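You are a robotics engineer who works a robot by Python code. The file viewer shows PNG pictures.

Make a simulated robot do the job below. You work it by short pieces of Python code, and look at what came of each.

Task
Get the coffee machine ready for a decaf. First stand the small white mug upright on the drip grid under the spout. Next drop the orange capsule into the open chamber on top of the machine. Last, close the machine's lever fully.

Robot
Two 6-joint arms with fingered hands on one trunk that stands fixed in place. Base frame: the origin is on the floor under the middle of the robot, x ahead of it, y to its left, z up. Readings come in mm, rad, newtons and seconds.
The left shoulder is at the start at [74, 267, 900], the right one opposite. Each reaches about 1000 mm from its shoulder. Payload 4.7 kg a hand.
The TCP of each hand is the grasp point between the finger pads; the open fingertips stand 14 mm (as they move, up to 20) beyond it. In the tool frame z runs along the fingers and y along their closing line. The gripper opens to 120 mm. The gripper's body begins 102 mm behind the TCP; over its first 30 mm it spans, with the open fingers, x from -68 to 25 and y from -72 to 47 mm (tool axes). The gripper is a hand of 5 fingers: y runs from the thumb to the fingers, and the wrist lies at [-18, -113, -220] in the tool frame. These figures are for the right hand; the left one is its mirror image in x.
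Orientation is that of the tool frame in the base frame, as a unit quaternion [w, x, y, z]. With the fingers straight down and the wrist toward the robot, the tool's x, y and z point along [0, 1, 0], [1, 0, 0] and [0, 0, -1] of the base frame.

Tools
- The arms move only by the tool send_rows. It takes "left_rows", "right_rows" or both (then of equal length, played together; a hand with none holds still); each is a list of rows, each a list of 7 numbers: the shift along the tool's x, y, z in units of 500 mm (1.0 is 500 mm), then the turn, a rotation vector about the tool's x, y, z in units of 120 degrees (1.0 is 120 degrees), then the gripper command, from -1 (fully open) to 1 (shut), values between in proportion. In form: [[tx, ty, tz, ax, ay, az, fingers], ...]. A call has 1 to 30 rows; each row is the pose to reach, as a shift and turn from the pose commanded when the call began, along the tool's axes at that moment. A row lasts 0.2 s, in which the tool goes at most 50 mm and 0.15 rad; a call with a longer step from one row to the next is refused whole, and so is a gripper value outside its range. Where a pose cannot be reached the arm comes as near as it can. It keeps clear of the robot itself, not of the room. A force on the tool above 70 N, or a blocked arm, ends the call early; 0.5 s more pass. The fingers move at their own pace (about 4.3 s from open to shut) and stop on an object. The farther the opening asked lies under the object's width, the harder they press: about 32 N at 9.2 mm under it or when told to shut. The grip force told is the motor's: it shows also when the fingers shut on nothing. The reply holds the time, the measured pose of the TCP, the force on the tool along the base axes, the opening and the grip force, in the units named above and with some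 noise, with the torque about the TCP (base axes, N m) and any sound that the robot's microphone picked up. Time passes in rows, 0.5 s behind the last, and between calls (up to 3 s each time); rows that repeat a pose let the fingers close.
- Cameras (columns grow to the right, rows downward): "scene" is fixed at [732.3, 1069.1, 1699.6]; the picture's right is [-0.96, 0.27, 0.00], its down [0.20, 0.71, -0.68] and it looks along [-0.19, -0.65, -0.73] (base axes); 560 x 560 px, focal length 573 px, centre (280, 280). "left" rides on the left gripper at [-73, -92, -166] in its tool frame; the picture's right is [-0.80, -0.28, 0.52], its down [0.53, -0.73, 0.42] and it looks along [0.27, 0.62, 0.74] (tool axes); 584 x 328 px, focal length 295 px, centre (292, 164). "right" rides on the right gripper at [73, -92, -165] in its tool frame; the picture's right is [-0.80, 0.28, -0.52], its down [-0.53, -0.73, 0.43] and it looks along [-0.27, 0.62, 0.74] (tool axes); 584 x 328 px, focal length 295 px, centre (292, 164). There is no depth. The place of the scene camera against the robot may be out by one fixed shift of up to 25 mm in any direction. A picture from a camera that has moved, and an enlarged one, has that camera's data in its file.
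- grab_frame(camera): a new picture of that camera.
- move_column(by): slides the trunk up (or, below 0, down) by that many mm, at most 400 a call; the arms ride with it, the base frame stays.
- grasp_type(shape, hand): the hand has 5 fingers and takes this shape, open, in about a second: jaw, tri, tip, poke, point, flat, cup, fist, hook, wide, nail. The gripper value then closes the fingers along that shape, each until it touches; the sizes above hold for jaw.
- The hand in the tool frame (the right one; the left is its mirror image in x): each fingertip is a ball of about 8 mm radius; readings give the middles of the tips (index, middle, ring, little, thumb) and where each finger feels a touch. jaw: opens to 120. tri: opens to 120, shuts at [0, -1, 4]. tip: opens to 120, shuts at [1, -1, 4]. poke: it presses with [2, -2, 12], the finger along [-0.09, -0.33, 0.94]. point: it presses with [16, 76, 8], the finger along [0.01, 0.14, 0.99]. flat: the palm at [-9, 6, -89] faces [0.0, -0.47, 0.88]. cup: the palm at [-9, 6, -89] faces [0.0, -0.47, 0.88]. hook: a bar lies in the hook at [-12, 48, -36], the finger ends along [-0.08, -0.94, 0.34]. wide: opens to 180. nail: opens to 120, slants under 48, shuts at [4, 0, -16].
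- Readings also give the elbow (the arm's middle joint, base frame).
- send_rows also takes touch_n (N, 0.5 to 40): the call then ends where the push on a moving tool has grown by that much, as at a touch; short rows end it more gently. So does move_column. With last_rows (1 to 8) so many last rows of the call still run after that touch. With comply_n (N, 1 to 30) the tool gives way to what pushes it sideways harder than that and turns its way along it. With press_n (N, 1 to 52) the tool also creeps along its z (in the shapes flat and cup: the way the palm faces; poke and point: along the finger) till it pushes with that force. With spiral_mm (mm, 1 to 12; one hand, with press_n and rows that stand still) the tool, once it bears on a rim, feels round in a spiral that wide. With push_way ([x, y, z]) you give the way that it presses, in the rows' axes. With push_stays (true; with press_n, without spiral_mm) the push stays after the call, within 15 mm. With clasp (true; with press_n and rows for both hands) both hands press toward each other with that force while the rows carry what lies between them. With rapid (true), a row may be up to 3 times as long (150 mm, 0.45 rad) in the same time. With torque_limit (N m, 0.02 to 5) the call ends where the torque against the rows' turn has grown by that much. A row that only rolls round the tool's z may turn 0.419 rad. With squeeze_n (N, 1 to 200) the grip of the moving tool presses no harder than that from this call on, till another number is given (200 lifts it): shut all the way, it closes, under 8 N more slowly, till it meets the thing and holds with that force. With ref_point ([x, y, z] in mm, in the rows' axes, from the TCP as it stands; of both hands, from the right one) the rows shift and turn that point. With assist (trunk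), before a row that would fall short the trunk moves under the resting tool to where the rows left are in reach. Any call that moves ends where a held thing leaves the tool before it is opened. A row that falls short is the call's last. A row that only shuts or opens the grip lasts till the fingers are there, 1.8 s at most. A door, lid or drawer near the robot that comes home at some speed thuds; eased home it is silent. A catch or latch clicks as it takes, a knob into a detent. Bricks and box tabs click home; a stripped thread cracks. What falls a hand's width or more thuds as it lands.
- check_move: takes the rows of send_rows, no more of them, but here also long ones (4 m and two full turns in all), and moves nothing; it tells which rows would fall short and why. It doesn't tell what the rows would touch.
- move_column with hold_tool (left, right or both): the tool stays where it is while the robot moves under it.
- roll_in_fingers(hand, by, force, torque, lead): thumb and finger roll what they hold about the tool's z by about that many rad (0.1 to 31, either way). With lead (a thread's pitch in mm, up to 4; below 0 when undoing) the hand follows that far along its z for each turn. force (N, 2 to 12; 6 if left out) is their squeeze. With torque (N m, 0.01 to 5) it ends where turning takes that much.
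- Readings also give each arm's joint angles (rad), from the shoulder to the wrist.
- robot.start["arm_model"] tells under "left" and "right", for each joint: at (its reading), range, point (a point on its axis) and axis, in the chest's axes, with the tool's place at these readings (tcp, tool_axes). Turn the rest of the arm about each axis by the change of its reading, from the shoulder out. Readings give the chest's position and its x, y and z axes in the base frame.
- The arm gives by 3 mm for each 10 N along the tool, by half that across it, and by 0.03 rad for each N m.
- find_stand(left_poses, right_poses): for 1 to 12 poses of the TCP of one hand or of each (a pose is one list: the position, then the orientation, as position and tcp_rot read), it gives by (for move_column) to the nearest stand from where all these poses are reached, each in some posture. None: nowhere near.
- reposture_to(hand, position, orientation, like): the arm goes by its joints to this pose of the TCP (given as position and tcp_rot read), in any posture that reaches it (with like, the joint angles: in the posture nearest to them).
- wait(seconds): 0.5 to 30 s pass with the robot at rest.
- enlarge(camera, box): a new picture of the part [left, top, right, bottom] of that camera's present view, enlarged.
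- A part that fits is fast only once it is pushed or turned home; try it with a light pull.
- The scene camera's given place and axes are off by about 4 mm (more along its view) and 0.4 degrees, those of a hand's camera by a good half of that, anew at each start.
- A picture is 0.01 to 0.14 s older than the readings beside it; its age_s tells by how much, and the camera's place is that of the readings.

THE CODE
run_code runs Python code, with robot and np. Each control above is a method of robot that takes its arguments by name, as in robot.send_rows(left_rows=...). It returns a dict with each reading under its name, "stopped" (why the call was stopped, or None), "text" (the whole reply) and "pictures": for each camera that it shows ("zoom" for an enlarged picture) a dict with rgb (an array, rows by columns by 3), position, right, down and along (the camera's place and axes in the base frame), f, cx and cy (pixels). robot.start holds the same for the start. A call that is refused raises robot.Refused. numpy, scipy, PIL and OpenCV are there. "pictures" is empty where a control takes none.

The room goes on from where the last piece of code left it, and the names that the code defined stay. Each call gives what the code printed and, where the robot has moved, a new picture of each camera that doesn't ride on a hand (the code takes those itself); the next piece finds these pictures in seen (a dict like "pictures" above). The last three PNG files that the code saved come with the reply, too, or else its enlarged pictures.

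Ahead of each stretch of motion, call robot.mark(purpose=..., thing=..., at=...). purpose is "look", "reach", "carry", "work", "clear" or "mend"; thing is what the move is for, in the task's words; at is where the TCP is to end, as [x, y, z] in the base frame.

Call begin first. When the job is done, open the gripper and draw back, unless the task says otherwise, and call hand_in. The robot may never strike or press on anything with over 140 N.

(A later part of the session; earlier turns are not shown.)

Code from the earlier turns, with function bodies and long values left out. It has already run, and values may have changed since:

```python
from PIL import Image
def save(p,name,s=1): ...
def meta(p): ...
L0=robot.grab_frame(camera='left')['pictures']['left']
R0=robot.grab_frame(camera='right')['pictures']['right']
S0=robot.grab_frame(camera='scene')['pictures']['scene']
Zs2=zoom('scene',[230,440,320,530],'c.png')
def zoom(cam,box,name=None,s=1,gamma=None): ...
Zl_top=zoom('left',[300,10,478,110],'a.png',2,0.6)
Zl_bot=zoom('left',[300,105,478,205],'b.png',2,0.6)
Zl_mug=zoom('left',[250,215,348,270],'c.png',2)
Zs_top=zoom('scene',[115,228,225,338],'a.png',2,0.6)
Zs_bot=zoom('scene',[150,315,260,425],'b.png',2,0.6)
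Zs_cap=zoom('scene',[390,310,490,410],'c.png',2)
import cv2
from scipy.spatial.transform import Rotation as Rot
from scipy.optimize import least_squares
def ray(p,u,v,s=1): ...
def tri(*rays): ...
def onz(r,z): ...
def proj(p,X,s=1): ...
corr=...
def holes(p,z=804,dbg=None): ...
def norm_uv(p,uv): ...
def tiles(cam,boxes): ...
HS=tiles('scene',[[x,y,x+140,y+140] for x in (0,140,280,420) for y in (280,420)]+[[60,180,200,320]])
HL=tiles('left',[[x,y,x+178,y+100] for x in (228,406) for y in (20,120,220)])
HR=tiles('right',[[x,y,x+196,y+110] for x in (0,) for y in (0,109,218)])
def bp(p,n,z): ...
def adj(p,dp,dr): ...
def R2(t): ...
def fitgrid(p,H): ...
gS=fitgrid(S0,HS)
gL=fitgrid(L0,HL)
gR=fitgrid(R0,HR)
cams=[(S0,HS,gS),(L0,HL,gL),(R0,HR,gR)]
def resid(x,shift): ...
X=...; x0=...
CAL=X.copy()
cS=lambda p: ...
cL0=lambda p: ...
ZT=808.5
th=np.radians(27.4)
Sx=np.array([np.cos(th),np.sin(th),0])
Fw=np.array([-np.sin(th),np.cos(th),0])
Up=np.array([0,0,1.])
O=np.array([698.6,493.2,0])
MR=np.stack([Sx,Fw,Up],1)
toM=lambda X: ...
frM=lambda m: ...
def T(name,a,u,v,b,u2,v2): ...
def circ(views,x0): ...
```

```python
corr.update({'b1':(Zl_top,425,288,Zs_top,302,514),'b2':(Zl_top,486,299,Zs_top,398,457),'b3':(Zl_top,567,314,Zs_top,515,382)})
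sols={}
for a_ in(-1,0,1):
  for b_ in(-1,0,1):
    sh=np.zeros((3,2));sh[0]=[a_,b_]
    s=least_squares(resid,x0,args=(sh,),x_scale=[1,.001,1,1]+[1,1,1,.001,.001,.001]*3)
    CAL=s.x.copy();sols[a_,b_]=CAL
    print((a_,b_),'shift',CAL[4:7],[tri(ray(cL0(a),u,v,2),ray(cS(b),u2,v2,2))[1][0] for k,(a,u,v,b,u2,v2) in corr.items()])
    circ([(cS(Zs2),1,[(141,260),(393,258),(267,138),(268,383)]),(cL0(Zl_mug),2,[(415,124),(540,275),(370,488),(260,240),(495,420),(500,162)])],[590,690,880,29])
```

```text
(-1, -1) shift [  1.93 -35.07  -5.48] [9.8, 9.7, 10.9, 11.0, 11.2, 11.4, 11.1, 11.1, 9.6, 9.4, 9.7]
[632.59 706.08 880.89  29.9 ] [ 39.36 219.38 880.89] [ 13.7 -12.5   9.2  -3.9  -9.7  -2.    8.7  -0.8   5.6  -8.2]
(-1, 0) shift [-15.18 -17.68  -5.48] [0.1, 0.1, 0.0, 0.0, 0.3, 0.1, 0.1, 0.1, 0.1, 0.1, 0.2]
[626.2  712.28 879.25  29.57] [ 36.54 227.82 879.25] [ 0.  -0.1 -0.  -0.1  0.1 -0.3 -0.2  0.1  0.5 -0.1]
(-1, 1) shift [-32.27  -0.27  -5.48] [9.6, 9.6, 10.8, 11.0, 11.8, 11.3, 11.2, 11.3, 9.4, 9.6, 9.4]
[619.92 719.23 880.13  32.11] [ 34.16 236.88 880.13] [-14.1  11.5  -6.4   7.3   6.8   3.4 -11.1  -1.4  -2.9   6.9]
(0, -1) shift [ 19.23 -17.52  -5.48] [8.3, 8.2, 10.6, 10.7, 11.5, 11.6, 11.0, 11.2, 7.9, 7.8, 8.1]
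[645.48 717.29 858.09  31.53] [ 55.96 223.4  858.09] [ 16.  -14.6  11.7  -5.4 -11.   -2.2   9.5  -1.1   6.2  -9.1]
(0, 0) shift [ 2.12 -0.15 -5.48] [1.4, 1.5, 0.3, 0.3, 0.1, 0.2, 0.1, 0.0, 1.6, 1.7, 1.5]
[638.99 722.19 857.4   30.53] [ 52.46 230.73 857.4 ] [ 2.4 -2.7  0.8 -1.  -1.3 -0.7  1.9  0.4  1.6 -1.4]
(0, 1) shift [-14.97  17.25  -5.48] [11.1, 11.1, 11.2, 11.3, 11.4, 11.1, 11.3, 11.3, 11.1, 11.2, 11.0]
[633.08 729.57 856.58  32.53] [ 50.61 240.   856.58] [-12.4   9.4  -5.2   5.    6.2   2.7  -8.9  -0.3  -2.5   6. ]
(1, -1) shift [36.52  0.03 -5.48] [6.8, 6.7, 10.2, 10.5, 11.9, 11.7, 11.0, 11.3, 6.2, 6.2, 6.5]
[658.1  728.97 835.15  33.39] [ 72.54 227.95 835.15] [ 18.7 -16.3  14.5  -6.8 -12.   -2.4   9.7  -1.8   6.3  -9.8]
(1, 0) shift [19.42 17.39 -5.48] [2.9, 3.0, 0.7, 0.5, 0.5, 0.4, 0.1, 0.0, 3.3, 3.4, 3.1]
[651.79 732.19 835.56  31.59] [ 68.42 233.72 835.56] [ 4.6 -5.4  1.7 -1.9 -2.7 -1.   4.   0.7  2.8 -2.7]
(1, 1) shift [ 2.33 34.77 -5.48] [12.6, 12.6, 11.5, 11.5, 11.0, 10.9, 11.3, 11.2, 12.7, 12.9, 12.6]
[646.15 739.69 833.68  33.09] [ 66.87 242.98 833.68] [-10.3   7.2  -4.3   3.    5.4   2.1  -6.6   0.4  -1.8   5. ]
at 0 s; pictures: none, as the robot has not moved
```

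```python
CAL=sols[-1,0];GRID=CAL[:4].copy();print(CAL)
P={k:tri(ray(cL0(a),u,v,2),ray(cS(b),u2,v2,2))[0] for k,(a,u,v,b,u2,v2) in corr.items()}
for a,b in[('sp_l','sp_r'),('lab_l','lab_r'),('b1','b3')]:
    d=P[a]-P[b];print(a,d,np.degrees(np.arctan2(d[1],d[0])))
d=(P['pl_l']+P['pl_r'])/2-(P['b1']+P['b3'])/2;print(np.degrees(np.arctan2(-d[0],d[1])))
th=np.arctan2(-d[0],d[1]);Sx=np.array([np.cos(th),np.sin(th),0]);Fw=np.array([-np.sin(th),np.cos(th),0]);MR=np.stack([Sx,Fw,Up],1)
O=(P['sp_l']+P['sp_r'])/2*[1,1,0];print(O)
for k in P: print(k,P[k],toM(P[k]))
T('sleeve l',Zl_top,340,116,Zs_top,190,305)
T('sleeve r',Zl_top,545,141,Zs_top,485,138)
T('plate bl',Zl_bot,252,273,Zs_bot,551,396)
T('plate br',Zl_bot,326,314,Zs_bot,681,308)
T('ledge r',Zl_bot,548,399,Zs_bot,693,478)
T('ledge l',Zl_bot,395,325,Zs_bot,438,657)
zt=P['water'][2]-0.3
for nm,pts,p in [('S',[(464,680),(660,543),(827,680),(612,815),(560,600),(750,597),(730,758),(525,752)],cS(Zs_top)),('L',[(232,568),(335,433),(457,475),(350,613),(395,447),(410,545),(290,598),(278,500)],cL0(Zl_top))]:
    for u,v in pts: print(nm,toM(onz(ray(p,u,v,2),zt)))
mugrim=circ([(cS(Zs2),1,[(141,260),(393,258),(267,138),(268,383)]),(cL0(Zl_mug),2,[(415,124),(540,275),(370,488),(260,240),(495,420),(500,162)])],[590,690,880,29])
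grid=circ([(cS(Zs_bot),2,[(446,780),(915,680),(770,541),(600,931),(850,565),(497,888),(465,727),(880,778)]),(cL0(Zl_bot),2,[(303,468),(565,465),(410,357),(455,580),(343,388),(530,547)])],[680,530,850,40])
capb=circ([(cS(Zs_cap),2,[(151,315),(365,345),(270,413),(180,378),(335,395),(175,263)])],[440,500,808.5,18]) if 0 else None
pts=np.array([onz(ray(cS(Zs_cap),u,v,2),ZT+1)[:2] for u,v in [(151,315),(365,345),(270,413),(182,378),(335,395),(175,263)]])
s=least_squares(lambda x:np.linalg.norm(pts-x[:2],axis=1)-x[2],[*pts.mean(0),18]);print('cap',s.x,s.fun);capxy=s.x[:2]
print('captop',tri(ray(cS(Zs_cap),286,229,2),(np.r_[capxy,0],Up)))
```

```text
[808.26   0.78  -7.19  -1.81 -15.18 -17.68  -5.48   0.     0.    -0.     2.62  -1.98  -1.48   0.    -0.01   0.    -2.3    2.36   1.59   0.    -0.
   0.  ]
sp_l [31.48 15.82 -0.16] 26.678830419629655
lab_l [65.63 33.46 -4.15] 27.01450499038275
b1 [35.77 18.59 -0.52] 27.470391250666143
26.906571162638677
[682.14 491.82   0.  ]
water [ 714.62  402.25 1031.67] [ -11.58  -94.57 1031.67]
ready [ 735.5   413.06 1031.75] [  11.94  -94.38 1031.75]
sp_l [ 697.88  499.73 1001.29] [  17.62   -0.07 1001.29]
sp_r [ 666.4   483.91 1001.44] [ -17.62    0.07 1001.44]
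lab_r [648.93 465.62 882.3 ] [-41.48  -8.34 882.3 ]
lab_l [714.56 499.08 878.15] [ 32.19  -8.2  878.15]
pl_l [682.59 518.76 993.46] [ 12.59  23.82 993.46]
pl_r [660.06 507.27 993.39] [-12.7   23.77 993.39]
b1 [ 748.23  406.01 1033.64] [  20.1  -106.43 1033.64]
b2 [ 732.45  397.78 1033.61] [   2.3  -106.62 1033.61]
b3 [ 712.46  387.41 1034.15] [ -20.21 -106.83 1034.15]
sleeve l [ 756.69  404.69 1080.33] [  27.04 -111.43 1080.33] [0.0, 0.0]
sleeve r [ 709.55  379.22 1078.94] [ -26.51 -112.81 1078.94] [0.1, 0.1]
plate bl [682.73 519.54 959.03] [ 13.07  24.45 959.03] [0.2, 0.2]
plate br [660.   508.23 958.06] [-12.32  24.66 958.06] [0.4, 0.4]
ledge r [659.01 476.78 868.51] [-27.44  -2.94 868.51] [0.4, 0.4]
ledge l [706.69 501.93 870.56] [ 26.47  -2.09 870.56] [0.2, 0.2]
S [  20.62  -63.35 1031.37]
S [ -17.71  -65.98 1031.37]
S [ -19.42  -26.14 1031.37]
S [  19.98  -26.61 1031.37]
S [   0.5   -66.78 1031.37]
S [ -21.09  -47.56 1031.37]
S [   0.58  -23.66 1031.37]
S [  22.23  -45.39 1031.37]
L [  18.82  -25.63 1031.37]
L [  17.85  -65.72 1031.37]
L [ -19.76  -63.87 1031.37]
L [ -18.35  -25.07 1031.37]
L [   0.01  -66.37 1031.37]
L [ -20.73  -44.69 1031.37]
L [  -1.4   -23.57 1031.37]
L [  19.87  -45.35 1031.37]
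[626.2  712.28 879.25  29.57] [ 49.87 221.91 879.25] [ 0.  -0.1 -0.  -0.1  0.1 -0.3 -0.2  0.1  0.5 -0.1]
[669.98 514.99 853.36  39.23] [ -0.36  26.17 853.36] [ 0.4  0.5 -0.2  0.8  2.4  2.3 -3.1 -4.1  1.   0.3 -2.  -1.4  1.3  2. ]
cap [284.38 487.79  18.16] [-0.1   0.03  0.05  0.05 -0.09  0.05]
captop (array([284.37, 487.8 , 836.76]), [0.0, 0.0])
at 0 s; pictures: none, as the robot has not moved
```

```python
def ortho(p,org,ex,ey,w,h,sc=6,gamma=0.6):
    uu,vv=np.meshgrid((np.arange(int(w*sc))+.5)/sc,(np.arange(int(h*sc))+.5)/sc)
    X=org+uu[...,None]*ex+vv[...,None]*ey
    uv=proj(p,X.reshape(-1,3)).reshape(uu.shape+(2,))-.5
    im=cv2.remap(np.asarray(p['rgb']).astype(np.uint8),uv[...,0].astype(np.float32),uv[...,1].astype(np.float32),cv2.INTER_CUBIC)
    return (255*(im/255.)**gamma).astype(np.uint8)
res=[]
for z in np.arange(835,870,1.):
    a=ortho(cS(Zs_bot),frM([-45,5,z]),Sx,Fw,90,65,3).mean(2);b=ortho(cL0(Zl_bot),frM([-45,5,z]),Sx,Fw,90,65,3).mean(2)
    a=a-cv2.GaussianBlur(a,(0,0),12);b=b-cv2.GaussianBlur(b,(0,0),12)
    res.append((z,round(np.corrcoef(a.ravel(),b.ravel())[0,1],2)))
print(res)
zg=max(res,key=lambda r:r[1])[0]
def gridlines(im,x0,y0,sc,step=10):
    im=im.copy()
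    for i in range(0,im.shape[1],step*sc):
        cv2.line(im,(i,0),(i,8),(255,255,0),1);cv2.putText(im,str(x0+i//sc),(i,20),0,0.35,(255,0,0),1)
        for j in range(0,im.shape[0],step*sc): cv2.circle(im,(i,j),1,(255,255,0),-1)
    for j in range(0,im.shape[0],step*sc): cv2.putText(im,str(y0+j//sc),(0,j),0,0.35,(255,0,0),1)
    return im
Image.fromarray(np.hstack([gridlines(ortho(p,frM([-60,-20,zg]),Sx,Fw,120,110,5),-60,-20,5) for p in (cS(Zs_bot),cL0(Zl_bot))])).save('a.png')
print('handle')
for u,v in [(289,80),(330,86),(274,135),(320,146)]:
    print([onz(ray(cS(Zs2),u,v),z)-[*mugrim[:2],0] for z in (865,872)])
for u,v in [(567,280),(552,342),(792,340),(782,400),(665,398)]:
    print([onz(ray(cL0(Zl_mug),u,v,2),z)-[*mugrim[:2],0] for z in (825,872)])
Zs_ch=zoom('scene',[155,272,205,322],'b.png',1.5,0.4)
Zl_ch=zoom('left',[320,70,390,110],'c.png',1.5,0.4)
```

```text
[(np.float64(835.0), np.float64(0.26)), (np.float64(836.0), np.float64(0.42)), (np.float64(837.0), np.float64(0.47)), (np.float64(838.0), np.float64(0.39)), (np.float64(839.0), np.float64(0.21)), (np.float64(840.0), np.float64(0.04)), (np.float64(841.0), np.float64(-0.14)), (np.float64(842.0), np.float64(-0.27)), (np.float64(843.0), np.float64(-0.3)), (np.float64(844.0), np.float64(-0.25)), (np.float64(845.0), np.float64(-0.23)), (np.float64(846.0), np.float64(-0.28)), (np.float64(847.0), np.float64(-0.31)), (np.float64(848.0), np.float64(-0.24)), (np.float64(849.0), np.float64(-0.05)), (np.float64(850.0), np.float64(0.18)), (np.float64(851.0), np.float64(0.43)), (np.float64(852.0), np.float64(0.65)), (np.float64(853.0), np.float64(0.65)), (np.float64(854.0), np.float64(0.4)), (np.float64(855.0), np.float64(0.12)), (np.float64(856.0), np.float64(-0.11)), (np.float64(857.0), np.float64(-0.29)), (np.float64(858.0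), np.float64(-0.35)), (np.float64(859.0), np.float64(-0.29)), (np.float64(860.0), np.float64(-0.23)), (np.float64(861.0), np.float64(-0.25)), (np.float64(862.0), np.float64(-0.27)), (np.float64(863.0), np.float64(-0.19)), (np.float64(864.0), np.float64(-0.01)), (np.float64(865.0), np.float64(0.19)), (np.float64(866.0), np.float64(0.37)), (np.float64(867.0), np.float64(0.49)), (np.float64(868.0), np.float64(0.43)), (np.float64(869.0), np.float64(0.25))]
handle
[array([-18.98, -47.89, 865.  ]), array([-18.05, -44.63, 872.  ])]
[array([-28.28, -43.57, 865.  ]), array([-27.28, -40.34, 872.  ])]
[array([-11.52, -35.14, 865.  ]), array([-10.66, -31.98, 872.  ])]
[array([-21.54, -29.31, 865.  ]), array([-20.59, -26.2 , 872.  ])]
[array([ 15.26,  -7.35, 825.  ]), array([ -8.82, -28.66, 872.  ])]
[array([  6.37,  -0.93, 825.  ]), array([-16.92, -22.81, 872.  ])]
[array([-15.05, -43.44, 825.  ]), array([-36.43, -61.54, 872.  ])]
[array([-23.47, -38.07, 825.  ]), array([-44.11, -56.64, 872.  ])]
[array([-13.01, -17.98, 825.  ]), array([-34.58, -38.34, 872.  ])]
b.png (560, 560, 3) 6420.8 1400.0 89.6
c.png (328, 584, 3) 2421.7 -224.6 770.8
at 0 s; pictures: a.png, b.png, c.png
```

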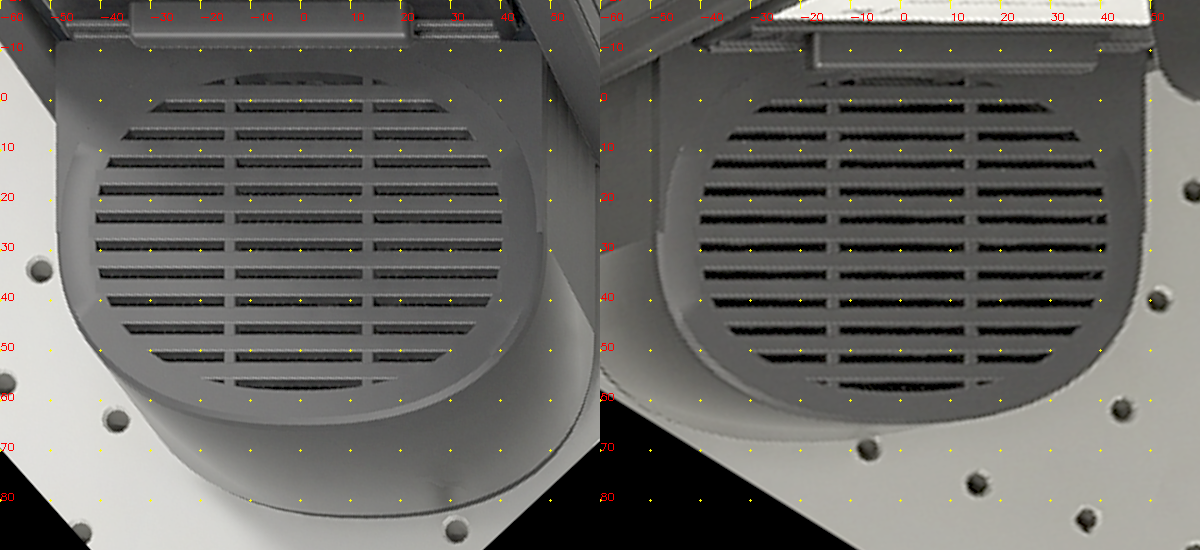

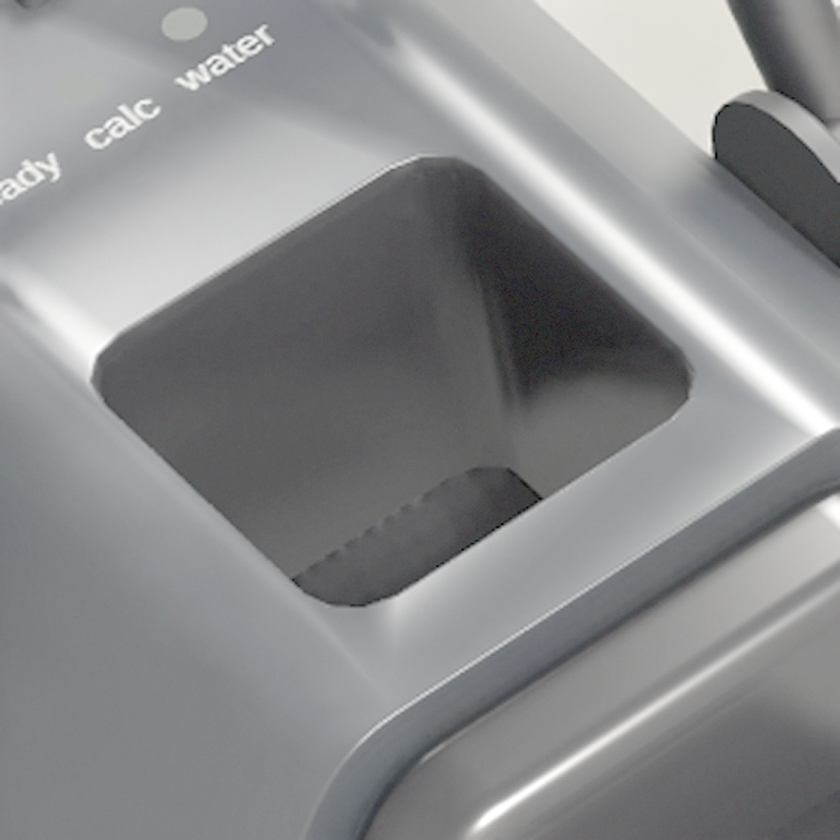

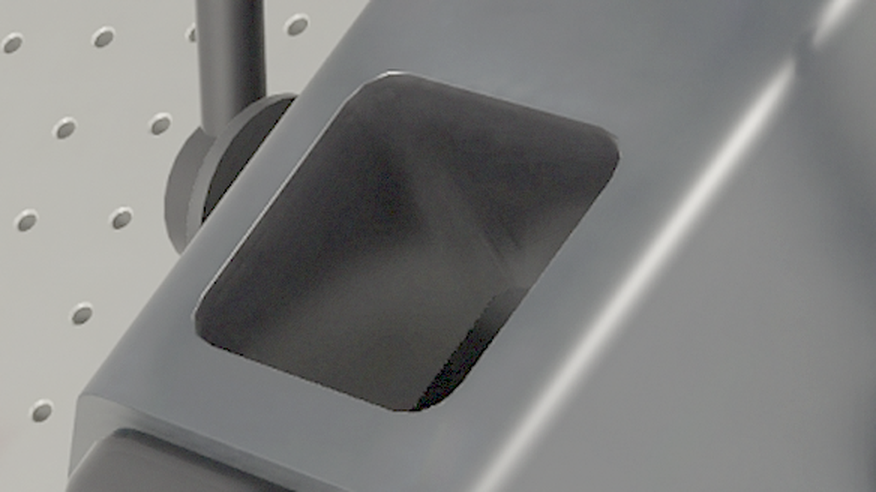

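```python
def onS(r,s):
    o,d=r;t=(s-toM(o)[0])/(d@Sx);return toM(o+t*d)
for s_ in (58,62,66,70):
    print(s_,onS(ray(cS(Zs_top),224,1018,2),s_),onS(ray(cL0(Zl_top),703,641,2),-s_),onS(ray(cL0(Zl_bot),703,17,2),-s_))
for s_ in (54,58,62):
    print('kink',s_,onS(ray(cS(Zs_top),82,680,2),s_),onS(ray(cS(Zs_top),790,255,2),-s_),onS(ray(cL0(Zl_top),705,370,2),-s_),onS(ray(cL0(Zl_top),246,275,2),s_))
def onF(r,f):
    o,d=r;t=(f-toM(o)[1])/(d@Fw);return toM(o+t*d)
print('floor',onF(ray(cS(Zs_ch),380,525,1.5),-66.6),onS(ray(cL0(Zl_ch),460,340,1.5),21))
for z in (1029,1030,1031):
  print(z,[toM(onz(ray(cS(Zs_ch),u,v,1.5),z))[:2] for u,v in [(250,252),(580,262),(540,500),(200,497)]],[toM(onz(ray(cL0(Zl_ch),u,v,1.5),z))[:2] for u,v in [(500,100),(540,270),(300,377),(275,196)]])
print('table edge',[onz(ray(cS(S0),u,v,2),ZT) for u,v in[(252,415),(1118,762),(1032,1118)]])
print('tray',[onz(ray(cS(S0),u,v,2),ZT+10) for u,v in[(945,700),(1108,762),(1055,970),(875,888)]])
AM=robot.start['arm_model']['left']
at=np.array(AM['at']);rng=np.array(AM['range']);pts_=np.array(AM['point']);axs=np.array(AM['axis'])
CH=np.array(robot.start['chest position']);CA=np.array(robot.start['chest axes']).T
def fk(q,dz=0):
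    R=np.eye(3);t=np.zeros(3);J=[]
    for i in range(7):
        J.append(R@pts_[i]+t)
        if i==2: continue
        Ri=Rot.from_rotvec(axs[i]/np.linalg.norm(axs[i])*(q[i]-at[i])).as_matrix()
        t=t+R@(pts_[i]-Ri@pts_[i]);R=R@Ri
    c=CH+[0,0,dz]
    return CA@(R@np.array(AM['tcp'])+t)+c,CA@R@np.array(AM['tool_axes']).T,np.array(J)@CA.T+c
idx=[0,1,3,4,5,6]
def ik(p,R,q0,dz=0):
    def r(x):
        q=np.zeros(7);q[idx]=x;a,b,_=fk(q,dz)
        return np.r_[a-p,200*Rot.from_matrix(b@R.T).as_rotvec()]
    s=least_squares(r,np.clip(np.array(q0)[idx],rng[idx,0]+1e-4,rng[idx,1]-1e-4),bounds=(rng[idx,0],rng[idx,1]))
    q=np.zeros(7);q[idx]=s.x;return q,np.linalg.norm(s.fun)
print(fk(at))
def Rside(phi,al):
    phi,al=np.radians([phi,al]);h=np.array([np.cos(phi),np.sin(phi),0])
    z=h*np.cos(al)-Up*np.sin(al);y=np.cross(Up,h);return np.stack([np.cross(y,z),y,z],1)
mug=np.r_[mugrim[:2],ZT]
for dz in (0,150,300):
  q=at
  for nm,p,R in [('pick',mug+[0,0,50],Rside(25,35)),('place',frM([0,30,903]),Rside(-58,35)),('cap',np.r_[capxy,832],Rside(-63,90)),('drop',frM([0,-45,1045]),Rside(-63,90))]:
    q,e=ik(p,R,q,dz);J=fk(q,dz)[2];print(dz,nm,q,round(e,1),'elbow',J[3],'wrist',J[5])
```

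```text
58 [ 58.   -97.86 948.95] [-58.   -74.7  970.51] [-58.   -74.79 970.72]
62 [ 62.   -87.59 962.11] [-62.   -71.4  977.13] [-62.   -71.48 977.33]
66 [ 66.   -77.33 975.28] [-66.   -68.09 983.74] [-66.   -68.17 983.93]
70 [ 70.   -67.06 988.44] [-70.   -64.78 990.35] [-70.   -64.86 990.54]
kink 54 [  54.   -125.52 1005.29] [ -54.    -75.35 1062.44] [ -54.   -105.23 1026.71] [  54.    -88.13 1050.95]
kink 58 [  58.   -114.95 1017.24] [ -58.    -81.95 1054.98] [ -58.   -101.46 1032.26] [  58.    -90.52 1047.42]
kink 62 [  62.   -104.39 1029.2 ] [ -62.    -88.55 1047.51] [ -62.    -97.69 1037.8 ] [  62.    -92.91 1043.9 ]
floor [ -6.88 -66.6  986.49] [ 21.   -56.55 986.3 ]
1029 [array([ -0.3 , -68.76]), array([-21.96, -46.93]), array([ -1.77, -26.12]), array([ 20.58, -47.38])] [array([  2.42, -67.68]), array([-18.72, -47.95]), array([  2.  , -25.15]), array([ 23.59, -46.7 ])]
1030 [array([  0.13, -67.93]), array([-21.5 , -46.14]), array([ -1.34, -25.35]), array([ 20.98, -46.58])] [array([  1.52, -67.11]), array([-19.55, -47.44]), array([  1.1 , -24.71]), array([ 22.62, -46.19])]
1031 [array([  0.56, -67.1 ]), array([-21.04, -45.34]), array([ -0.91, -24.59]), array([ 21.38, -45.78])] [array([  0.62, -66.54]), array([-20.39, -46.93]), array([  0.2 , -24.27]), array([ 21.66, -45.69])]
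table edge [array([772.67, -57.08, 808.5 ]), array([ 69.88, 646.54, 808.5 ]), array([310.45, 892.12, 808.5 ])]
tray [array([192.54, 547.37, 818.5 ]), array([ 85.82, 648.64, 818.5 ]), array([238.24, 802.94, 818.5 ]), array([342.12, 701.14, 818.5 ])]
(array([ 455.24,  537.76, 1194.54]), array([[ 0.,  1.,  0.],
       [ 1., -0.,  0.],
       [ 0.,  0., -1.]]), array([[  69.8 ,  191.1 ,  899.85],
       [  73.71,  266.5 ,  900.17],
       [  59.38,  337.24, 1005.97],
       [  57.96,  500.69, 1258.32],
       [ 139.69,  530.14, 1324.57],
       [ 340.81,  555.54, 1414.31],
       [ 374.16,  555.54, 1370.59]]))
0 pick [-0.58  2.57  0.    1.7   1.33 -0.81  3.  ] 43.9 elbow [ 235.24  516.74 1201.12] wrist [ 505.33  565.03 1022.05]
0 place [-0.5   2.37  0.    1.68  0.98  0.31  2.38] 0.0 elbow [ 185.39  576.59 1168.56] wrist [ 471.38  620.27 1014.77]
0 cap [-0.29  2.31  0.    1.82 -0.6   1.13  3.  ] 225.2 elbow [ 147.1   585.98 1173.08] wrist [ 451.61  578.23 1052.41]
0 drop [-0.26  2.57  0.    1.56 -0.11  0.42  3.  ] 121.8 elbow [ 166.15  504.18 1241.72] wrist [ 486.72  549.4  1191.33]
150 pick [ 0.32  0.98  0.    1.87 -0.03 -1.77  2.32] 0.0 elbow [212.93 612.52 838.91] wrist [501.22 528.95 970.27]
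150 place [ 0.21  1.28  0.    1.77  1.34 -0.73  1.16] 0.0 elbow [156.64 671.87 939.61] wrist [ 471.34  620.22 1014.73]
150 cap [-0.27  1.99  0.    2.51  1.21 -1.2   1.55] 88.8 elbow [ 108.47  659.59 1214.15] wrist [ 310.75  452.88 1060.19]
150 drop [-0.36  2.57  0.    1.84  1.93 -0.18  1.02] 99.4 elbow [ 188.08  507.22 1381.89] wrist [ 478.19  509.99 1229.64]
300 pick [ 0.2   0.75  0.    1.7  -0.27 -1.49  2.38] 0.0 elbow [181.79 554.15 901.88] wrist [501.22 528.95 970.27]
300 place [ 0.13  1.01  0.    1.65  1.26 -0.66  0.9 ] 0.0 elbow [145.69 626.03 979.1 ] wrist [ 471.34  620.2  1014.73]
300 cap [-0.82  1.56  0.    2.51  0.25 -0.94  1.69] 29.6 elbow [ -19.47  686.25 1219.62] wrist [ 183.66  495.68 1047.07]
300 drop [-0.62  2.57  0.    1.94 -0.1  -0.17  3.  ] 114.7 elbow [ 241.26  518.33 1495.99] wrist [ 467.29  522.17 1258.82]
at 0 s; pictures: none, as the robot has not moved
```

```python
rs=np.random.RandomState(0)
def allik(p,R,dz,n=14):
    out=[]
    for i in range(n):
        q0=rng[:,0]+rs.rand(7)*(rng[:,1]-rng[:,0]);q,e=ik(p,R,q0,dz)
        if e<1 and not any(np.abs(q-o).max()<.05 for o in out): out.append(q)
    return out
import time;t0=time.time()
for dz in (0,120,250):
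  for nm,p,R in [('start',np.array([458.7,541.5,1191.2+dz]),Rside(-90,90)),('pick',mug+[0,0,50],Rside(20,40)),('place',frM([0,30,903]),Rside(-58,40)),('cap',np.r_[capxy,832],Rside(-63,90)),('drop',frM([0,-45,1045]),Rside(-63,90))]:
    for q in allik(p,R,dz):
        J=fk(q,dz)[2];print(dz,nm,q,'elbow',J[3],'wrist',J[5])
print(time.time()-t0)
```

```text
0 start [ 0.16  2.56  0.    1.26  2.59 -1.34 -0.13] elbow [  61.71  501.62 1257.82] wrist [ 345.27  559.29 1411.49]
0 pick [ 0.54  1.23  0.    1.87  0.32 -1.91  2.19] elbow [240.49 652.59 811.74] wrist [495.56 544.12 986.46]
0 place [ 0.49  1.44  0.    1.74  1.45 -1.02  1.22] elbow [193.11 678.39 881.51] wrist [ 476.89  611.35 1030.93]
0 place [ 0.49  1.44  0.    1.74 -1.69  1.02 -1.93] elbow [193.32 678.32 881.36] wrist [ 476.95  611.31 1031.04]
0 place [-0.48  2.39  0.    1.68  0.74  0.27  2.6 ] elbow [ 187.27  567.74 1177.75] wrist [ 476.93  611.4  1030.98]
0 place [-0.48  2.39  0.    1.68 -2.4  -0.27 -0.54] elbow [ 187.25  567.73 1177.77] wrist [ 476.91  611.26 1030.99]
120 start [ 0.16  2.56  0.    1.26  2.59 -1.34 -0.13] elbow [  61.71  501.62 1377.82] wrist [ 345.27  559.29 1531.49]
120 pick [ 0.35  1.09  0.    1.88  0.16 -1.78  2.26] elbow [211.21 636.3  852.3 ] wrist [495.56 544.12 986.47]
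120 place [ 0.29  1.32  0.    1.78  1.32 -0.86  1.19] elbow [170.47 674.9  933.88] wrist [ 476.89  611.34 1030.93]
120 place [-0.83  2.5   0.    1.71  1.66  0.48  1.7 ] elbow [ 261.03  549.58 1269.54] wrist [ 476.9   611.37 1030.94]
120 place [ 0.29  1.32  0.    1.78 -1.82  0.86 -1.95] elbow [170.61 674.84 933.77] wrist [ 476.95  611.31 1031.04]
250 start [ 0.16  2.56  0.    1.26  2.59 -1.34 -0.13] elbow [  61.71  501.62 1507.82] wrist [ 345.27  559.29 1661.49]
250 pick [ 0.22  0.89  0.    1.78 -0.06 -1.58  2.28] elbow [184.47 592.89 895.91] wrist [495.56 544.12 986.47]
250 place [ 0.18  1.11  0.    1.73  1.19 -0.78  1.05] elbow [157.08 645.02 968.15] wrist [ 476.89  611.34 1030.93]
250 place [ 0.18  1.1   0.    1.73 -1.96  0.78 -2.09] elbow [157.19 644.98 968.1 ] wrist [ 476.95  611.32 1031.04]
3.9537580013275146
at 0 s; pictures: none, as the robot has not moved
```

```python
def marg(q): return np.min(np.minimum(q-rng[:,0],rng[:,1]-q)[idx])
qref=np.array([0.2,1.1,0,1.8,1.0,-1.0,1.0])
for dz in (150,250,350,400):
  for al in (90,65):
    for phi in (-150,-120,-90,-60,-30):
      s=''
      for nm,p in [('cap',np.r_[capxy,830]),('drop',frM([0,-45,1045]))]:
        q,e=ik(p,Rside(phi,al),qref,dz)
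        s+=f' | {nm} '+(f'{q} m{marg(q):.2f} elb{fk(q,dz)[2][3].round()}' if e<1 else 'X')
      print(dz,al,phi,s)
```

```text
150 90 -150  | cap X | drop [ 1.19  0.91  0.    1.12  1.36 -1.99 -0.71] m0.01 elb[ 427.  527. 1039.]
150 90 -120  | cap X | drop [ 1.09  0.95  0.    1.41  1.19 -1.87 -0.17] m0.13 elb[ 406.  548. 1013.]
150 90 -90  | cap X | drop [ 1.07  0.9   0.    1.59  0.87 -1.97  0.3 ] m0.04 elb[413. 537. 998.]
150 90 -60  | cap X | drop X
150 90 -30  | cap X | drop X
150 65 -150  | cap X | drop X
150 65 -120  | cap X | drop [ 1.14  0.96  0.    1.05  1.45 -1.88 -0.13] m0.13 elb[ 410.  545. 1032.]
150 65 -90  | cap X | drop [ 0.97  1.04  0.    1.46  1.3  -1.69  0.48] m0.32 elb[365. 585. 999.]
150 65 -60  | cap X | drop [ 0.93  1.02  0.    1.73  0.95 -1.81  1.04] m0.20 elb[365. 581. 982.]
150 65 -30  | cap X | drop X
250 90 -150  | cap X | drop [ 0.98  0.89  0.    1.24  1.37 -1.87 -0.74] m0.14 elb[ 401.  541. 1067.]
250 90 -120  | cap X | drop [ 0.88  0.92  0.    1.51  1.18 -1.74 -0.18] m0.27 elb[ 374.  561. 1044.]
250 90 -90  | cap X | drop [ 0.86  0.87  0.    1.69  0.84 -1.84  0.32] m0.17 elb[ 380.  547. 1026.]
250 90 -60  | cap X | drop X
250 90 -30  | cap X | drop X
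250 65 -150  | cap [-0.51  1.64  0.    1.97  2.34 -1.02 -1.06] m0.52 elb[  38.  693. 1177.] | drop X
250 65 -120  | cap X | drop [ 0.94  0.93  0.    1.15  1.47 -1.76 -0.17] m0.25 elb[ 385.  557. 1063.]
250 65 -90  | cap X | drop [ 0.76  1.01  0.    1.54  1.28 -1.54  0.45] m0.47 elb[ 332.  594. 1037.]
250 65 -60  | cap X | drop [ 0.72  0.97  0.    1.81  0.89 -1.66  1.05] m0.35 elb[ 329.  587. 1015.]
250 65 -30  | cap X | drop X
350 90 -150  | cap [-0.65  1.43  0.    2.13  1.79 -0.64 -1.06] m0.38 elb[ -28.  683. 1212.] | drop [ 0.82  0.84  0.    1.28  1.33 -1.75 -0.81] m0.25 elb[ 376.  541. 1105.]
350 90 -120  | cap [-0.8   1.46  0.    2.27  0.96 -0.37  0.1 ] m0.24 elb[ -46.  680. 1236.] | drop [ 0.71  0.86  0.    1.54  1.12 -1.6  -0.24] m0.40 elb[ 344.  558. 1081.]
350 90 -90  | cap [-0.77  1.29  0.    2.43  0.35 -0.75  0.95] m0.09 elb[ -85.  663. 1181.] | drop [ 0.68  0.81  0.    1.72  0.75 -1.7   0.29] m0.31 elb[ 345.  542. 1059.]
350 90 -60  | cap X | drop [ 0.73  0.67  0.    1.78  0.34 -1.95  0.65] m0.06 elb[ 374.  494. 1038.]
350 90 -30  | cap X | drop X
350 65 -150  | cap [-0.34  1.21  0.    1.85  1.94 -1.29 -0.93] m0.66 elb[   6.  665. 1105.] | drop [ 1.07  0.77  0.    0.65  1.32 -1.98 -0.92] m0.03 elb[ 440.  493. 1171.]
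350 65 -120  | cap [-0.63  1.37  0.    1.97  2.07 -0.69 -0.73] m0.52 elb[ -39.  677. 1188.] | drop [ 0.79  0.87  0.    1.17  1.44 -1.64 -0.27] m0.36 elb[ 363.  554. 1106.]
350 65 -90  | cap [-0.87  1.42  0.    2.15  1.4  -0.17  0.25] m0.29 elb[ -67.  675. 1234.] | drop [ 0.61  0.94  0.    1.55  1.22 -1.41  0.38] m0.60 elb[ 304.  587. 1077.]
350 65 -60  | cap [-0.9   1.26  0.    2.35  0.05 -0.55  1.78] m0.16 elb[-119.  651. 1192.] | drop [ 0.55  0.89  0.    1.82  0.78 -1.52  1.01] m0.49 elb[ 295.  576. 1050.]
350 65 -30  | cap X | drop [ 0.61  0.69  0.    1.93  0.28 -1.89  1.36] m0.12 elb[ 337.  511. 1012.]
400 90 -150  | cap [-0.56  1.2   0.    2.05  1.64 -0.83 -1.06] m0.46 elb[ -55.  657. 1172.] | drop [ 0.75  0.81  0.    1.27  1.3  -1.7  -0.87] m0.31 elb[ 365.  536. 1128.]
400 90 -120  | cap [-0.69  1.19  0.    2.19  1.1  -0.57 -0.23] m0.33 elb[ -90.  650. 1185.] | drop [ 0.64  0.82  0.    1.54  1.08 -1.54 -0.28] m0.47 elb[ 330.  551. 1102.]
400 90 -90  | cap [-0.7   1.05  0.    2.33  0.44 -0.79  0.64] m0.18 elb[-121.  620. 1144.] | drop [ 0.61  0.76  0.    1.71  0.7  -1.62  0.26] m0.38 elb[ 328.  534. 1078.]
400 90 -60  | cap [-0.61  0.81  0.    2.44  0.16 -1.26  1.02] m0.07 elb[-129.  562. 1057.] | drop [ 0.65  0.63  0.    1.77  0.29 -1.86  0.64] m0.15 elb[ 354.  486. 1056.]
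400 90 -30  | cap [-0.46  0.58  0.    2.47 -0.06 -1.73  1.23] m0.04 elb[-92. 490. 971.] | drop X
400 65 -150  | cap [-0.3   1.07  0.    1.77  1.82 -1.37 -0.97] m0.64 elb[   4.  640. 1100.] | drop [ 1.03  0.74  0.    0.6   1.29 -1.93 -0.99] m0.08 elb[ 436.  488. 1200.]
400 65 -120  | cap [-0.55  1.17  0.    1.89  1.9  -0.83 -0.69] m0.61 elb[ -56.  653. 1160.] | drop [ 0.73  0.84  0.    1.15  1.42 -1.59 -0.33] m0.41 elb[ 354.  548. 1130.]
400 65 -90  | cap [-0.74  1.18  0.    2.06  1.45 -0.37  0.04] m0.41 elb[-106.  645. 1191.] | drop [ 0.54  0.89  0.    1.54  1.18 -1.35  0.33] m0.66 elb[ 292.  578. 1099.]
400 65 -60  | cap [-0.81  1.03  0.    2.25  0.27 -0.54  1.38] m0.26 elb[-154.  609. 1159.] | drop [ 0.48  0.83  0.    1.8   0.72 -1.45  0.97] m0.56 elb[ 279.  565. 1069.]
400 65 -30  | cap [-0.74  0.74  0.    2.41 -0.03 -1.06  1.7 ] m0.11 elb[-181.  529. 1064.] | drop [ 0.54  0.64  0.    1.91  0.22 -1.79  1.34] m0.21 elb[ 314.  499. 1030.]
at 0 s; pictures: none, as the robot has not moved
```

```python
def jdet(q):
    p,R,_=fk(q);J=[]
    for i in idx:
        q2=q.copy();q2[i]+=1e-4;a,b,_=fk(q2);J.append(np.r_[(a-p)/500,Rot.from_matrix(b@R.T).as_rotvec()]/1e-4)
    return np.linalg.det(J)
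def quat(R): x=Rot.from_matrix(R).as_quat();return [float(x[3]),*map(float,x[:3])]
def Rq(q): return Rot.from_quat([q[1],q[2],q[3],q[0]]).as_matrix()
print('start det',jdet(at))
q=at.copy();p0,R0_,_=fk(at)
for dz in range(0,401,50):
    q,e=ik(p0,R0_,q,dz);print(dz,q,round(e,1),round(jdet(q),2))
DZ=380
piv=frM([0,-65.5,990])
bar=lambda a,r=101:piv+r*(np.sin(np.radians(a))*Fw+np.cos(np.radians(a))*Up)
poses=[('prepick',mug+[0,0,50]-110*Rside(20,40)[:,2],Rside(20,40)),('pick',mug+[0,0,50],Rside(20,40)),('preplace',frM([0,110,913]),Rside(-58,40)),('place',frM([0,30,903]),Rside(-58,40)),('cap',np.r_[capxy,830],Rside(-110,90)),('drop',frM([0,-45,1045]),Rside(-90,90)),('lev0',bar(-27),Rside(-63,70)),('lev1',bar(90),Rside(-63,40)),('lev0',bar(-27),Rside(-153,90)),('lev1',bar(90),Rside(-153,90))]
for nm,p,R in poses:
    for q in allik(p,R,DZ):
        J=fk(q,DZ)[2];print(nm,q,'det',round(jdet(q),2),'elbow',J[3],'wrist',J[5])
print(robot.find_stand(left_poses=[[*map(float,p),*quat(R)] for _,p,R in poses])['text'])
```

```text
start det -0.31360015740506325
0 [ 0.18  2.56  0.    1.27  2.59 -1.34 -0.12] 0.0 -0.31
50 [ 0.28  2.45  0.    1.46  2.43 -1.27  0.01] 0.0 -0.25
100 [ 0.39  2.31  0.    1.63  2.24 -1.26  0.16] 0.0 -0.17
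150 [ 0.57  2.07  0.    1.78  1.98 -1.39  0.35] 0.0 -0.06
200 [ 0.63  1.92  0.    1.86  1.84 -1.5   0.45] 13.8 -0.0
250 [ 0.51  1.92  0.    1.93  1.8  -1.42  0.48] 27.2 -0.0
300 [ 0.38  1.92  0.    1.99  1.75 -1.33  0.52] 36.5 -0.0
350 [ 0.24  1.92  0.    2.06  1.67 -1.22  0.58] 41.5 -0.0
400 [ 0.09  1.92  0.    2.12  1.56 -1.08  0.65] 41.7 -0.0
prepick [ 0.    0.84  0.    1.96 -0.14 -1.58  2.38] det 0.33 elbow [102.25 584.56 994.87] wrist [ 416.37  515.3  1057.18]
pick [ 0.16  0.7   0.    1.56 -0.26 -1.31  2.33] det 0.48 elbow [168.86 537.34 962.47] wrist [495.56 544.12 986.47]
preplace [ 0.05  1.03  0.    1.47  1.5  -0.61  0.54] det 0.24 elbow [ 117.67  631.37 1060.53] wrist [ 440.68  682.64 1040.94]
preplace [ 0.05  1.03  0.    1.47 -1.64  0.61 -2.6 ] det -0.24 elbow [ 117.76  631.33 1060.49] wrist [ 440.75  682.7  1041.04]
place [ 0.13  0.88  0.    1.55 -1.97  0.68 -2.38] det -0.29 elbow [ 150.15  594.13 1015.35] wrist [ 476.96  611.34 1031.04]
place [ 0.13  0.88  0.    1.55  1.17 -0.68  0.77] det 0.29 elbow [ 150.06  594.15 1015.36] wrist [ 476.88  611.32 1030.93]
cap [-0.74  1.25  0.    2.27 -2.36  0.54 -2.89] det -0.08 elbow [ -88.13  657.7  1192.5 ] wrist [ 183.98  543.26 1050.37]
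cap [-0.74  1.25  0.    2.27  0.78 -0.54  0.25] det 0.08 elbow [ -88.17  657.7  1192.58] wrist [ 183.89  543.32 1050.29]
drop [ 0.64  0.78  0.    1.72  0.72 -1.65  0.28] det 0.43 elbow [ 334.92  537.65 1070.08] wrist [ 589.08  469.51 1265.29]
drop [ 0.64  0.78  0.    1.72 -2.42  1.65 -2.87] det -0.43 elbow [ 335.05  537.55 1070.11] wrist [ 589.19  469.47 1265.36]
lev0 [ 0.69  0.69  0.    1.78  0.59 -1.7   0.89] det 0.42 elbow [ 359.95  505.32 1062.21] wrist [ 589.67  423.12 1280.9 ]
lev0 [ 0.69  0.69  0.    1.78 -2.55  1.7  -2.26] det -0.42 elbow [ 360.08  505.24 1062.27] wrist [ 589.76  423.08 1280.98]
lev1 [ 0.17  1.04  0.    1.61 -1.79  0.76 -2.38] det -0.27 elbow [ 158.54  632.42 1074.59] wrist [ 483.28  632.59 1118.04]
lev1 [ 0.17  1.04  0.    1.61  1.35 -0.76  0.76] det 0.27 elbow [ 158.44  632.46 1074.63] wrist [ 483.21  632.57 1117.93]
lev0 [ 0.91  0.72  0.    1.23  1.24 -1.79 -0.82] det 0.52 elbow [ 414.43  493.86 1134.4 ] wrist [ 696.87  501.63 1300.29]
lev0 [ 0.91  0.72  0.    1.23 -1.9   1.79  2.32] det -0.52 elbow [ 414.56  493.72 1134.46] wrist [ 696.99  501.61 1300.35]
lev1 [ 0.66  0.9   0.    1.19 -1.73  1.67  2.08] det -0.48 elbow [ 324.52  573.01 1109.59] wrist [ 630.53  632.57 1210.35]
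lev1 [ 0.66  0.9   0.    1.19  1.41 -1.67 -1.07] det 0.48 elbow [ 324.35  573.14 1109.58] wrist [ 630.4   632.57 1210.31]
by: 400.0
at 0 s; pictures: scene
```

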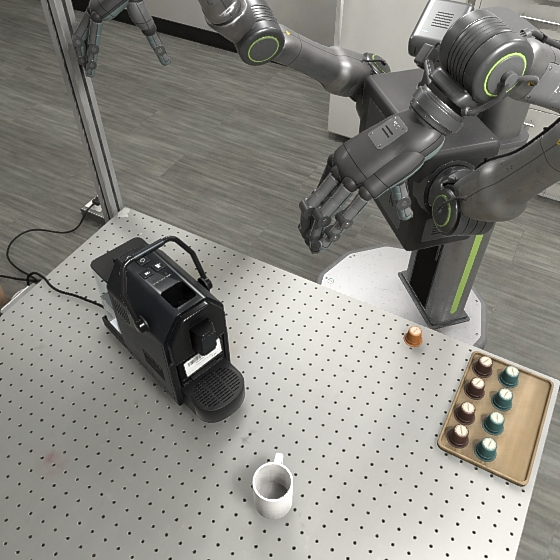

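```python
DZ=400
Rp=Rside(20,40);ppre=mug+[0,0,50]-110*Rp[:,2]
qpre,e=ik(ppre,Rp,[0,.84,0,1.96,-.14,-1.58,2.38],DZ);print(qpre,e,ppre)
pS=fk(at,DZ)[0]
for t in np.linspace(0,1,11):
    p,R,J=fk(at+(qpre-at)*t,DZ);u=(ppre-pS)/np.linalg.norm(ppre-pS)
    print(round(t,1),p,toM(p),'dev',round(np.linalg.norm(np.cross(p-pS,u))),'z',R[:,2],'wr',J[5],'el',J[3])
_sv=(AM,at,rng,pts_,axs)
AM=robot.start['arm_model']['right'];at=np.array(AM['at']);rng=np.array(AM['range']);pts_=np.array(AM['point']);axs=np.array(AM['axis'])
q=at.copy();p0,R0_,_=fk(at)
for dz in range(0,401,50):
    q,e=ik(p0,R0_,q,dz);print(dz,q,round(e,1),round(jdet(q),2),fk(q,dz)[2][3])
AM,at,rng,pts_,axs=_sv
```

```text
[-0.01  0.8   0.    1.92 -0.17 -1.53  2.38] 4.005082847482901e-13 [547.01 683.46 929.21]
0.0 [ 455.24  537.76 1594.54] [-181.55  143.64 1594.54] dev 0 z [ 0.  0. -1.] wr [ 340.81  555.54 1814.31] el [  57.96  500.69 1658.32]
0.1 [ 460.37  615.26 1505.49] [-141.91  210.44 1505.49] dev 57 z [-0.1  -0.06 -0.99] wr [ 369.62  618.99 1736.71] el [  72.32  559.2  1612.68]
0.2 [ 464.67  677.37 1412.74] [-109.96  263.88 1412.74] dev 99 z [-0.17 -0.11 -0.98] wr [ 394.07  665.97 1650.64] el [  85.32  608.76 1557.13]
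0.3 [ 469.97  724.31 1319.57] [ -84.    303.34 1319.57] dev 126 z [-0.18 -0.13 -0.97] wr [ 413.54  695.91 1559.82] el [  96.32  647.85 1493.4 ]
0.4 [ 477.73  756.29 1229.23] [ -62.6   328.34 1229.23] dev 139 z [-0.15 -0.13 -0.98] wr [ 427.74  708.93 1467.91] el [ 104.87  675.25 1423.49]
0.5 [ 488.82  773.55 1145.12] [ -44.9   338.71 1145.12] dev 138 z [-0.08 -0.1  -0.99] wr [ 436.63  705.9  1378.38] el [ 110.63  690.1  1349.61]
0.6 [ 503.11  776.6  1070.78] [ -30.78  334.97 1070.78] dev 124 z [ 0.04 -0.06 -1.  ] wr [ 440.46  688.24 1294.35] el [ 113.46  691.93 1274.09]
0.7 [ 519.24  766.61 1009.71] [ -20.92  318.77 1009.71] dev 100 z [ 0.19  0.   -0.98] wr [ 439.7   657.91 1218.45] el [ 113.4   680.65 1199.33]
0.8 [534.54 745.67 964.87] [-16.75 293.16 964.87] dev 69 z [ 0.37  0.07 -0.92] wr [ 434.94  617.24 1152.76] el [ 110.64  656.6  1127.68]
0.9 [545.25 716.78 938.04] [-20.27 262.56 938.04] dev 34 z [ 0.56  0.16 -0.81] wr [ 426.91  568.82 1098.73] el [ 105.53  620.51 1061.41]
1.0 [547.01 683.46 929.21] [-33.78 232.04 929.21] dev 0 z [ 0.72  0.26 -0.64] wr [ 416.37  515.3  1057.18] el [  98.59  573.47 1002.6 ]
0 [ 2.14  0.16  0.    0.56  0.24 -1.99  0.43] 0.0 -0.29 [ 426.51 -123.93 1159.5 ]
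50 [ 2.07  0.13  0.    0.61  0.23 -2.01  0.43] 19.2 -0.32 [ 443.93 -120.54 1178.67]
100 [ 1.99  0.1   0.    0.67  0.22 -2.01  0.44] 37.4 -0.35 [ 459.82 -117.78 1194.46]
150 [ 1.86  0.07  0.    0.8   0.2  -2.01  0.44] 52.2 -0.42 [ 479.9  -120.28 1191.8 ]
200 [ 1.62  0.03  0.    1.19  0.16 -2.01  0.45] 59.6 -0.51 [ 501.15 -134.51 1137.4 ]
250 [ 1.44 -0.05  0.    1.42  0.02 -2.01  0.41] 57.5 -0.49 [ 493.56 -126.47 1106.18]
300 [ 1.31 -0.15  0.    1.56 -0.17 -2.01  0.34] 48.1 -0.44 [ 471.08 -105.53 1094.64]
350 [ 1.21 -0.21  0.    1.61 -0.27 -2.01  0.29] 34.0 -0.42 [ 450.48  -93.96 1104.22]
400 [ 1.13 -0.24  0.    1.63 -0.3  -2.01  0.27] 17.3 -0.4 [ 434.24  -90.64 1124.82]
at 0 s; pictures: none, as the robot has not moved
```

```python
cR0=lambda p:adj(p,CAL[16:19],CAL[19:22])
Zp1=zoom('scene',[20,0,140,120],'a.png',1.5)
Zp2=zoom('scene',[70,150,160,240],'b.png',1.5)
Zp3=zoom('right',[180,170,380,290],'c.png',2)
print(onz(ray(cL0(L0),510,78,2),ZT))
```

```text
a.png (560, 560, 3) 2675.3 1213.3 1306.7
b.png (560, 560, 3) 3567.1 1306.7 808.9
c.png (328, 584, 3) 807.2 324.8 -16.4
[1458.76  624.61  808.5 ]
at 0 s; pictures: a.png, b.png, c.png
```

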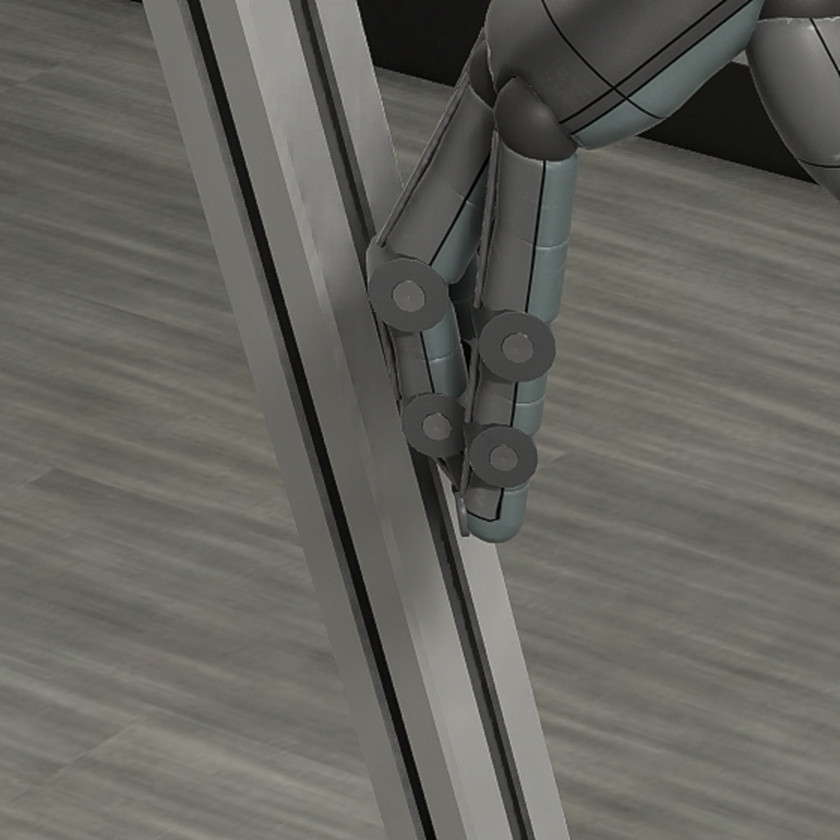

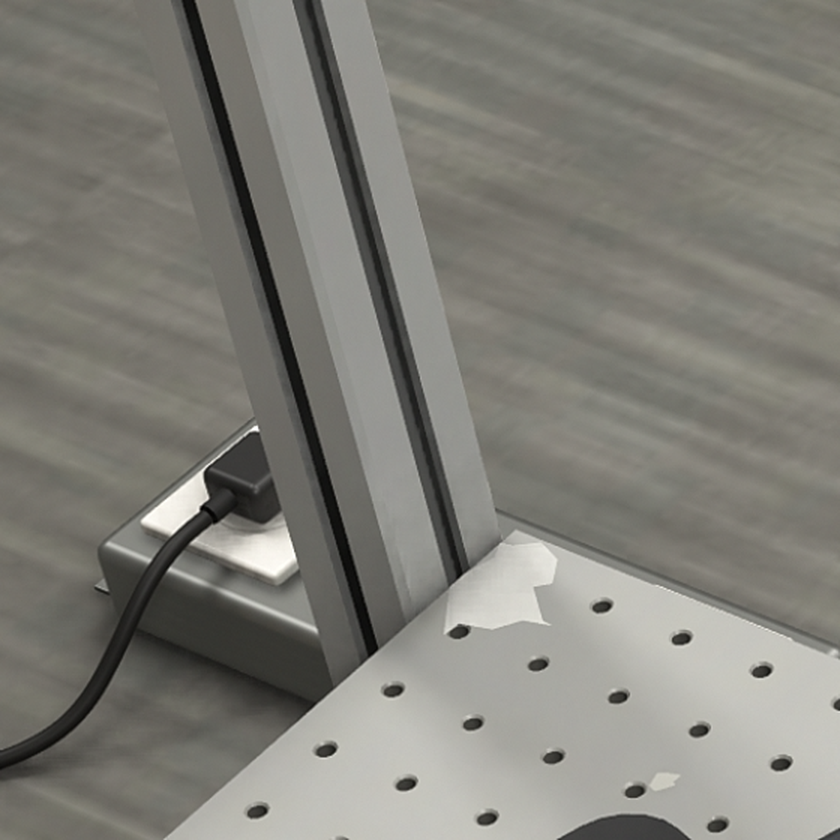

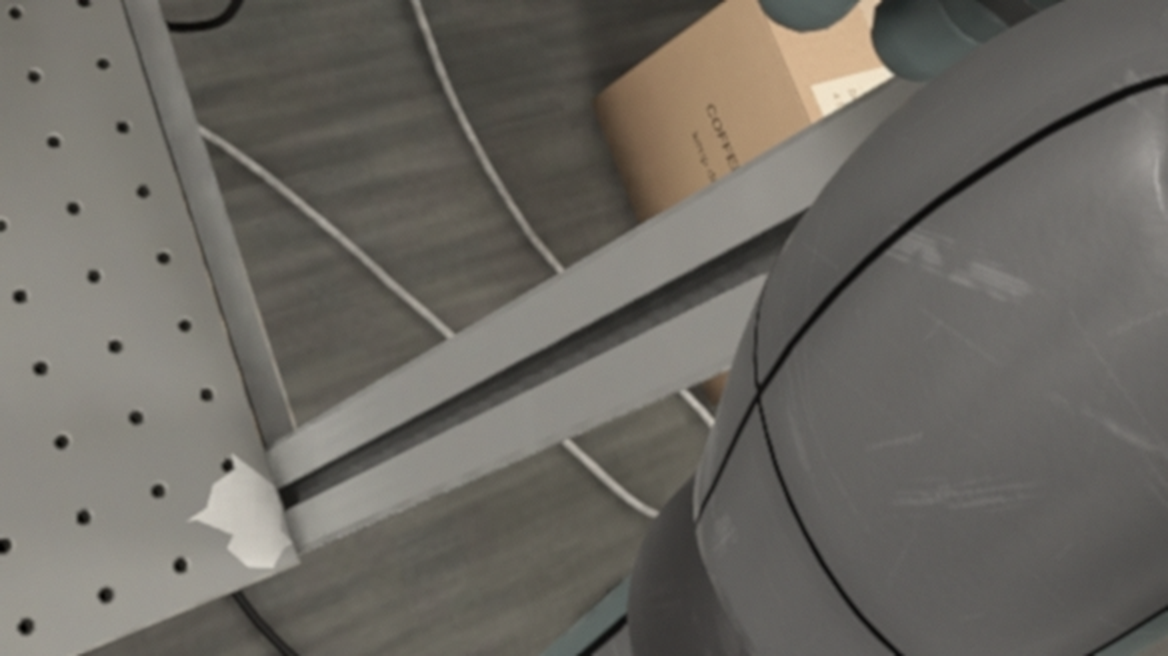

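```python
def flat(r): o,d=r;d=d*[1,1,0];return o*[1,1,0],d/np.linalg.norm(d)
A=tri(flat(ray(cS(Zp2),500,538,1.5)),flat(ray(cR0(Zp3),560,441,2)))[0]
B=tri(flat(ray(cS(Zp2),405,610,1.5)),flat(ray(cR0(Zp3),560,270,2)))[0]
print(A,B,onz(ray(cS(Zp2),503,540,1.5),ZT),onz(ray(cS(Zp2),408,620,1.5),ZT))
n=np.cross(Up,B-A);n/=np.linalg.norm(n)
Rr=Rq(robot.start['right_tcp_rot']);pr=np.array(robot.start['right_position'])
for t in robot.start['right_fingertips']: X=pr+Rr@t;print(X,(X-A)@n-8)
```

```text
[778.49 -61.98   0.  ] [803.71 -33.37   0.  ] [777.63 -57.15 808.5 ] [803.58 -32.52 808.5 ]
[ 777.59   26.09 1187.79] 50.91414488212718
[ 776.89    6.69 1187.62] 38.609536958146336
[ 778.5   -14.   1193.05] 23.71927448088704
[ 776.93  -31.47 1214.68] 13.343536132242821
[ 640.7   20.1 1189.4] 149.63465251692836
at 0 s; pictures: none, as the robot has not moved
```

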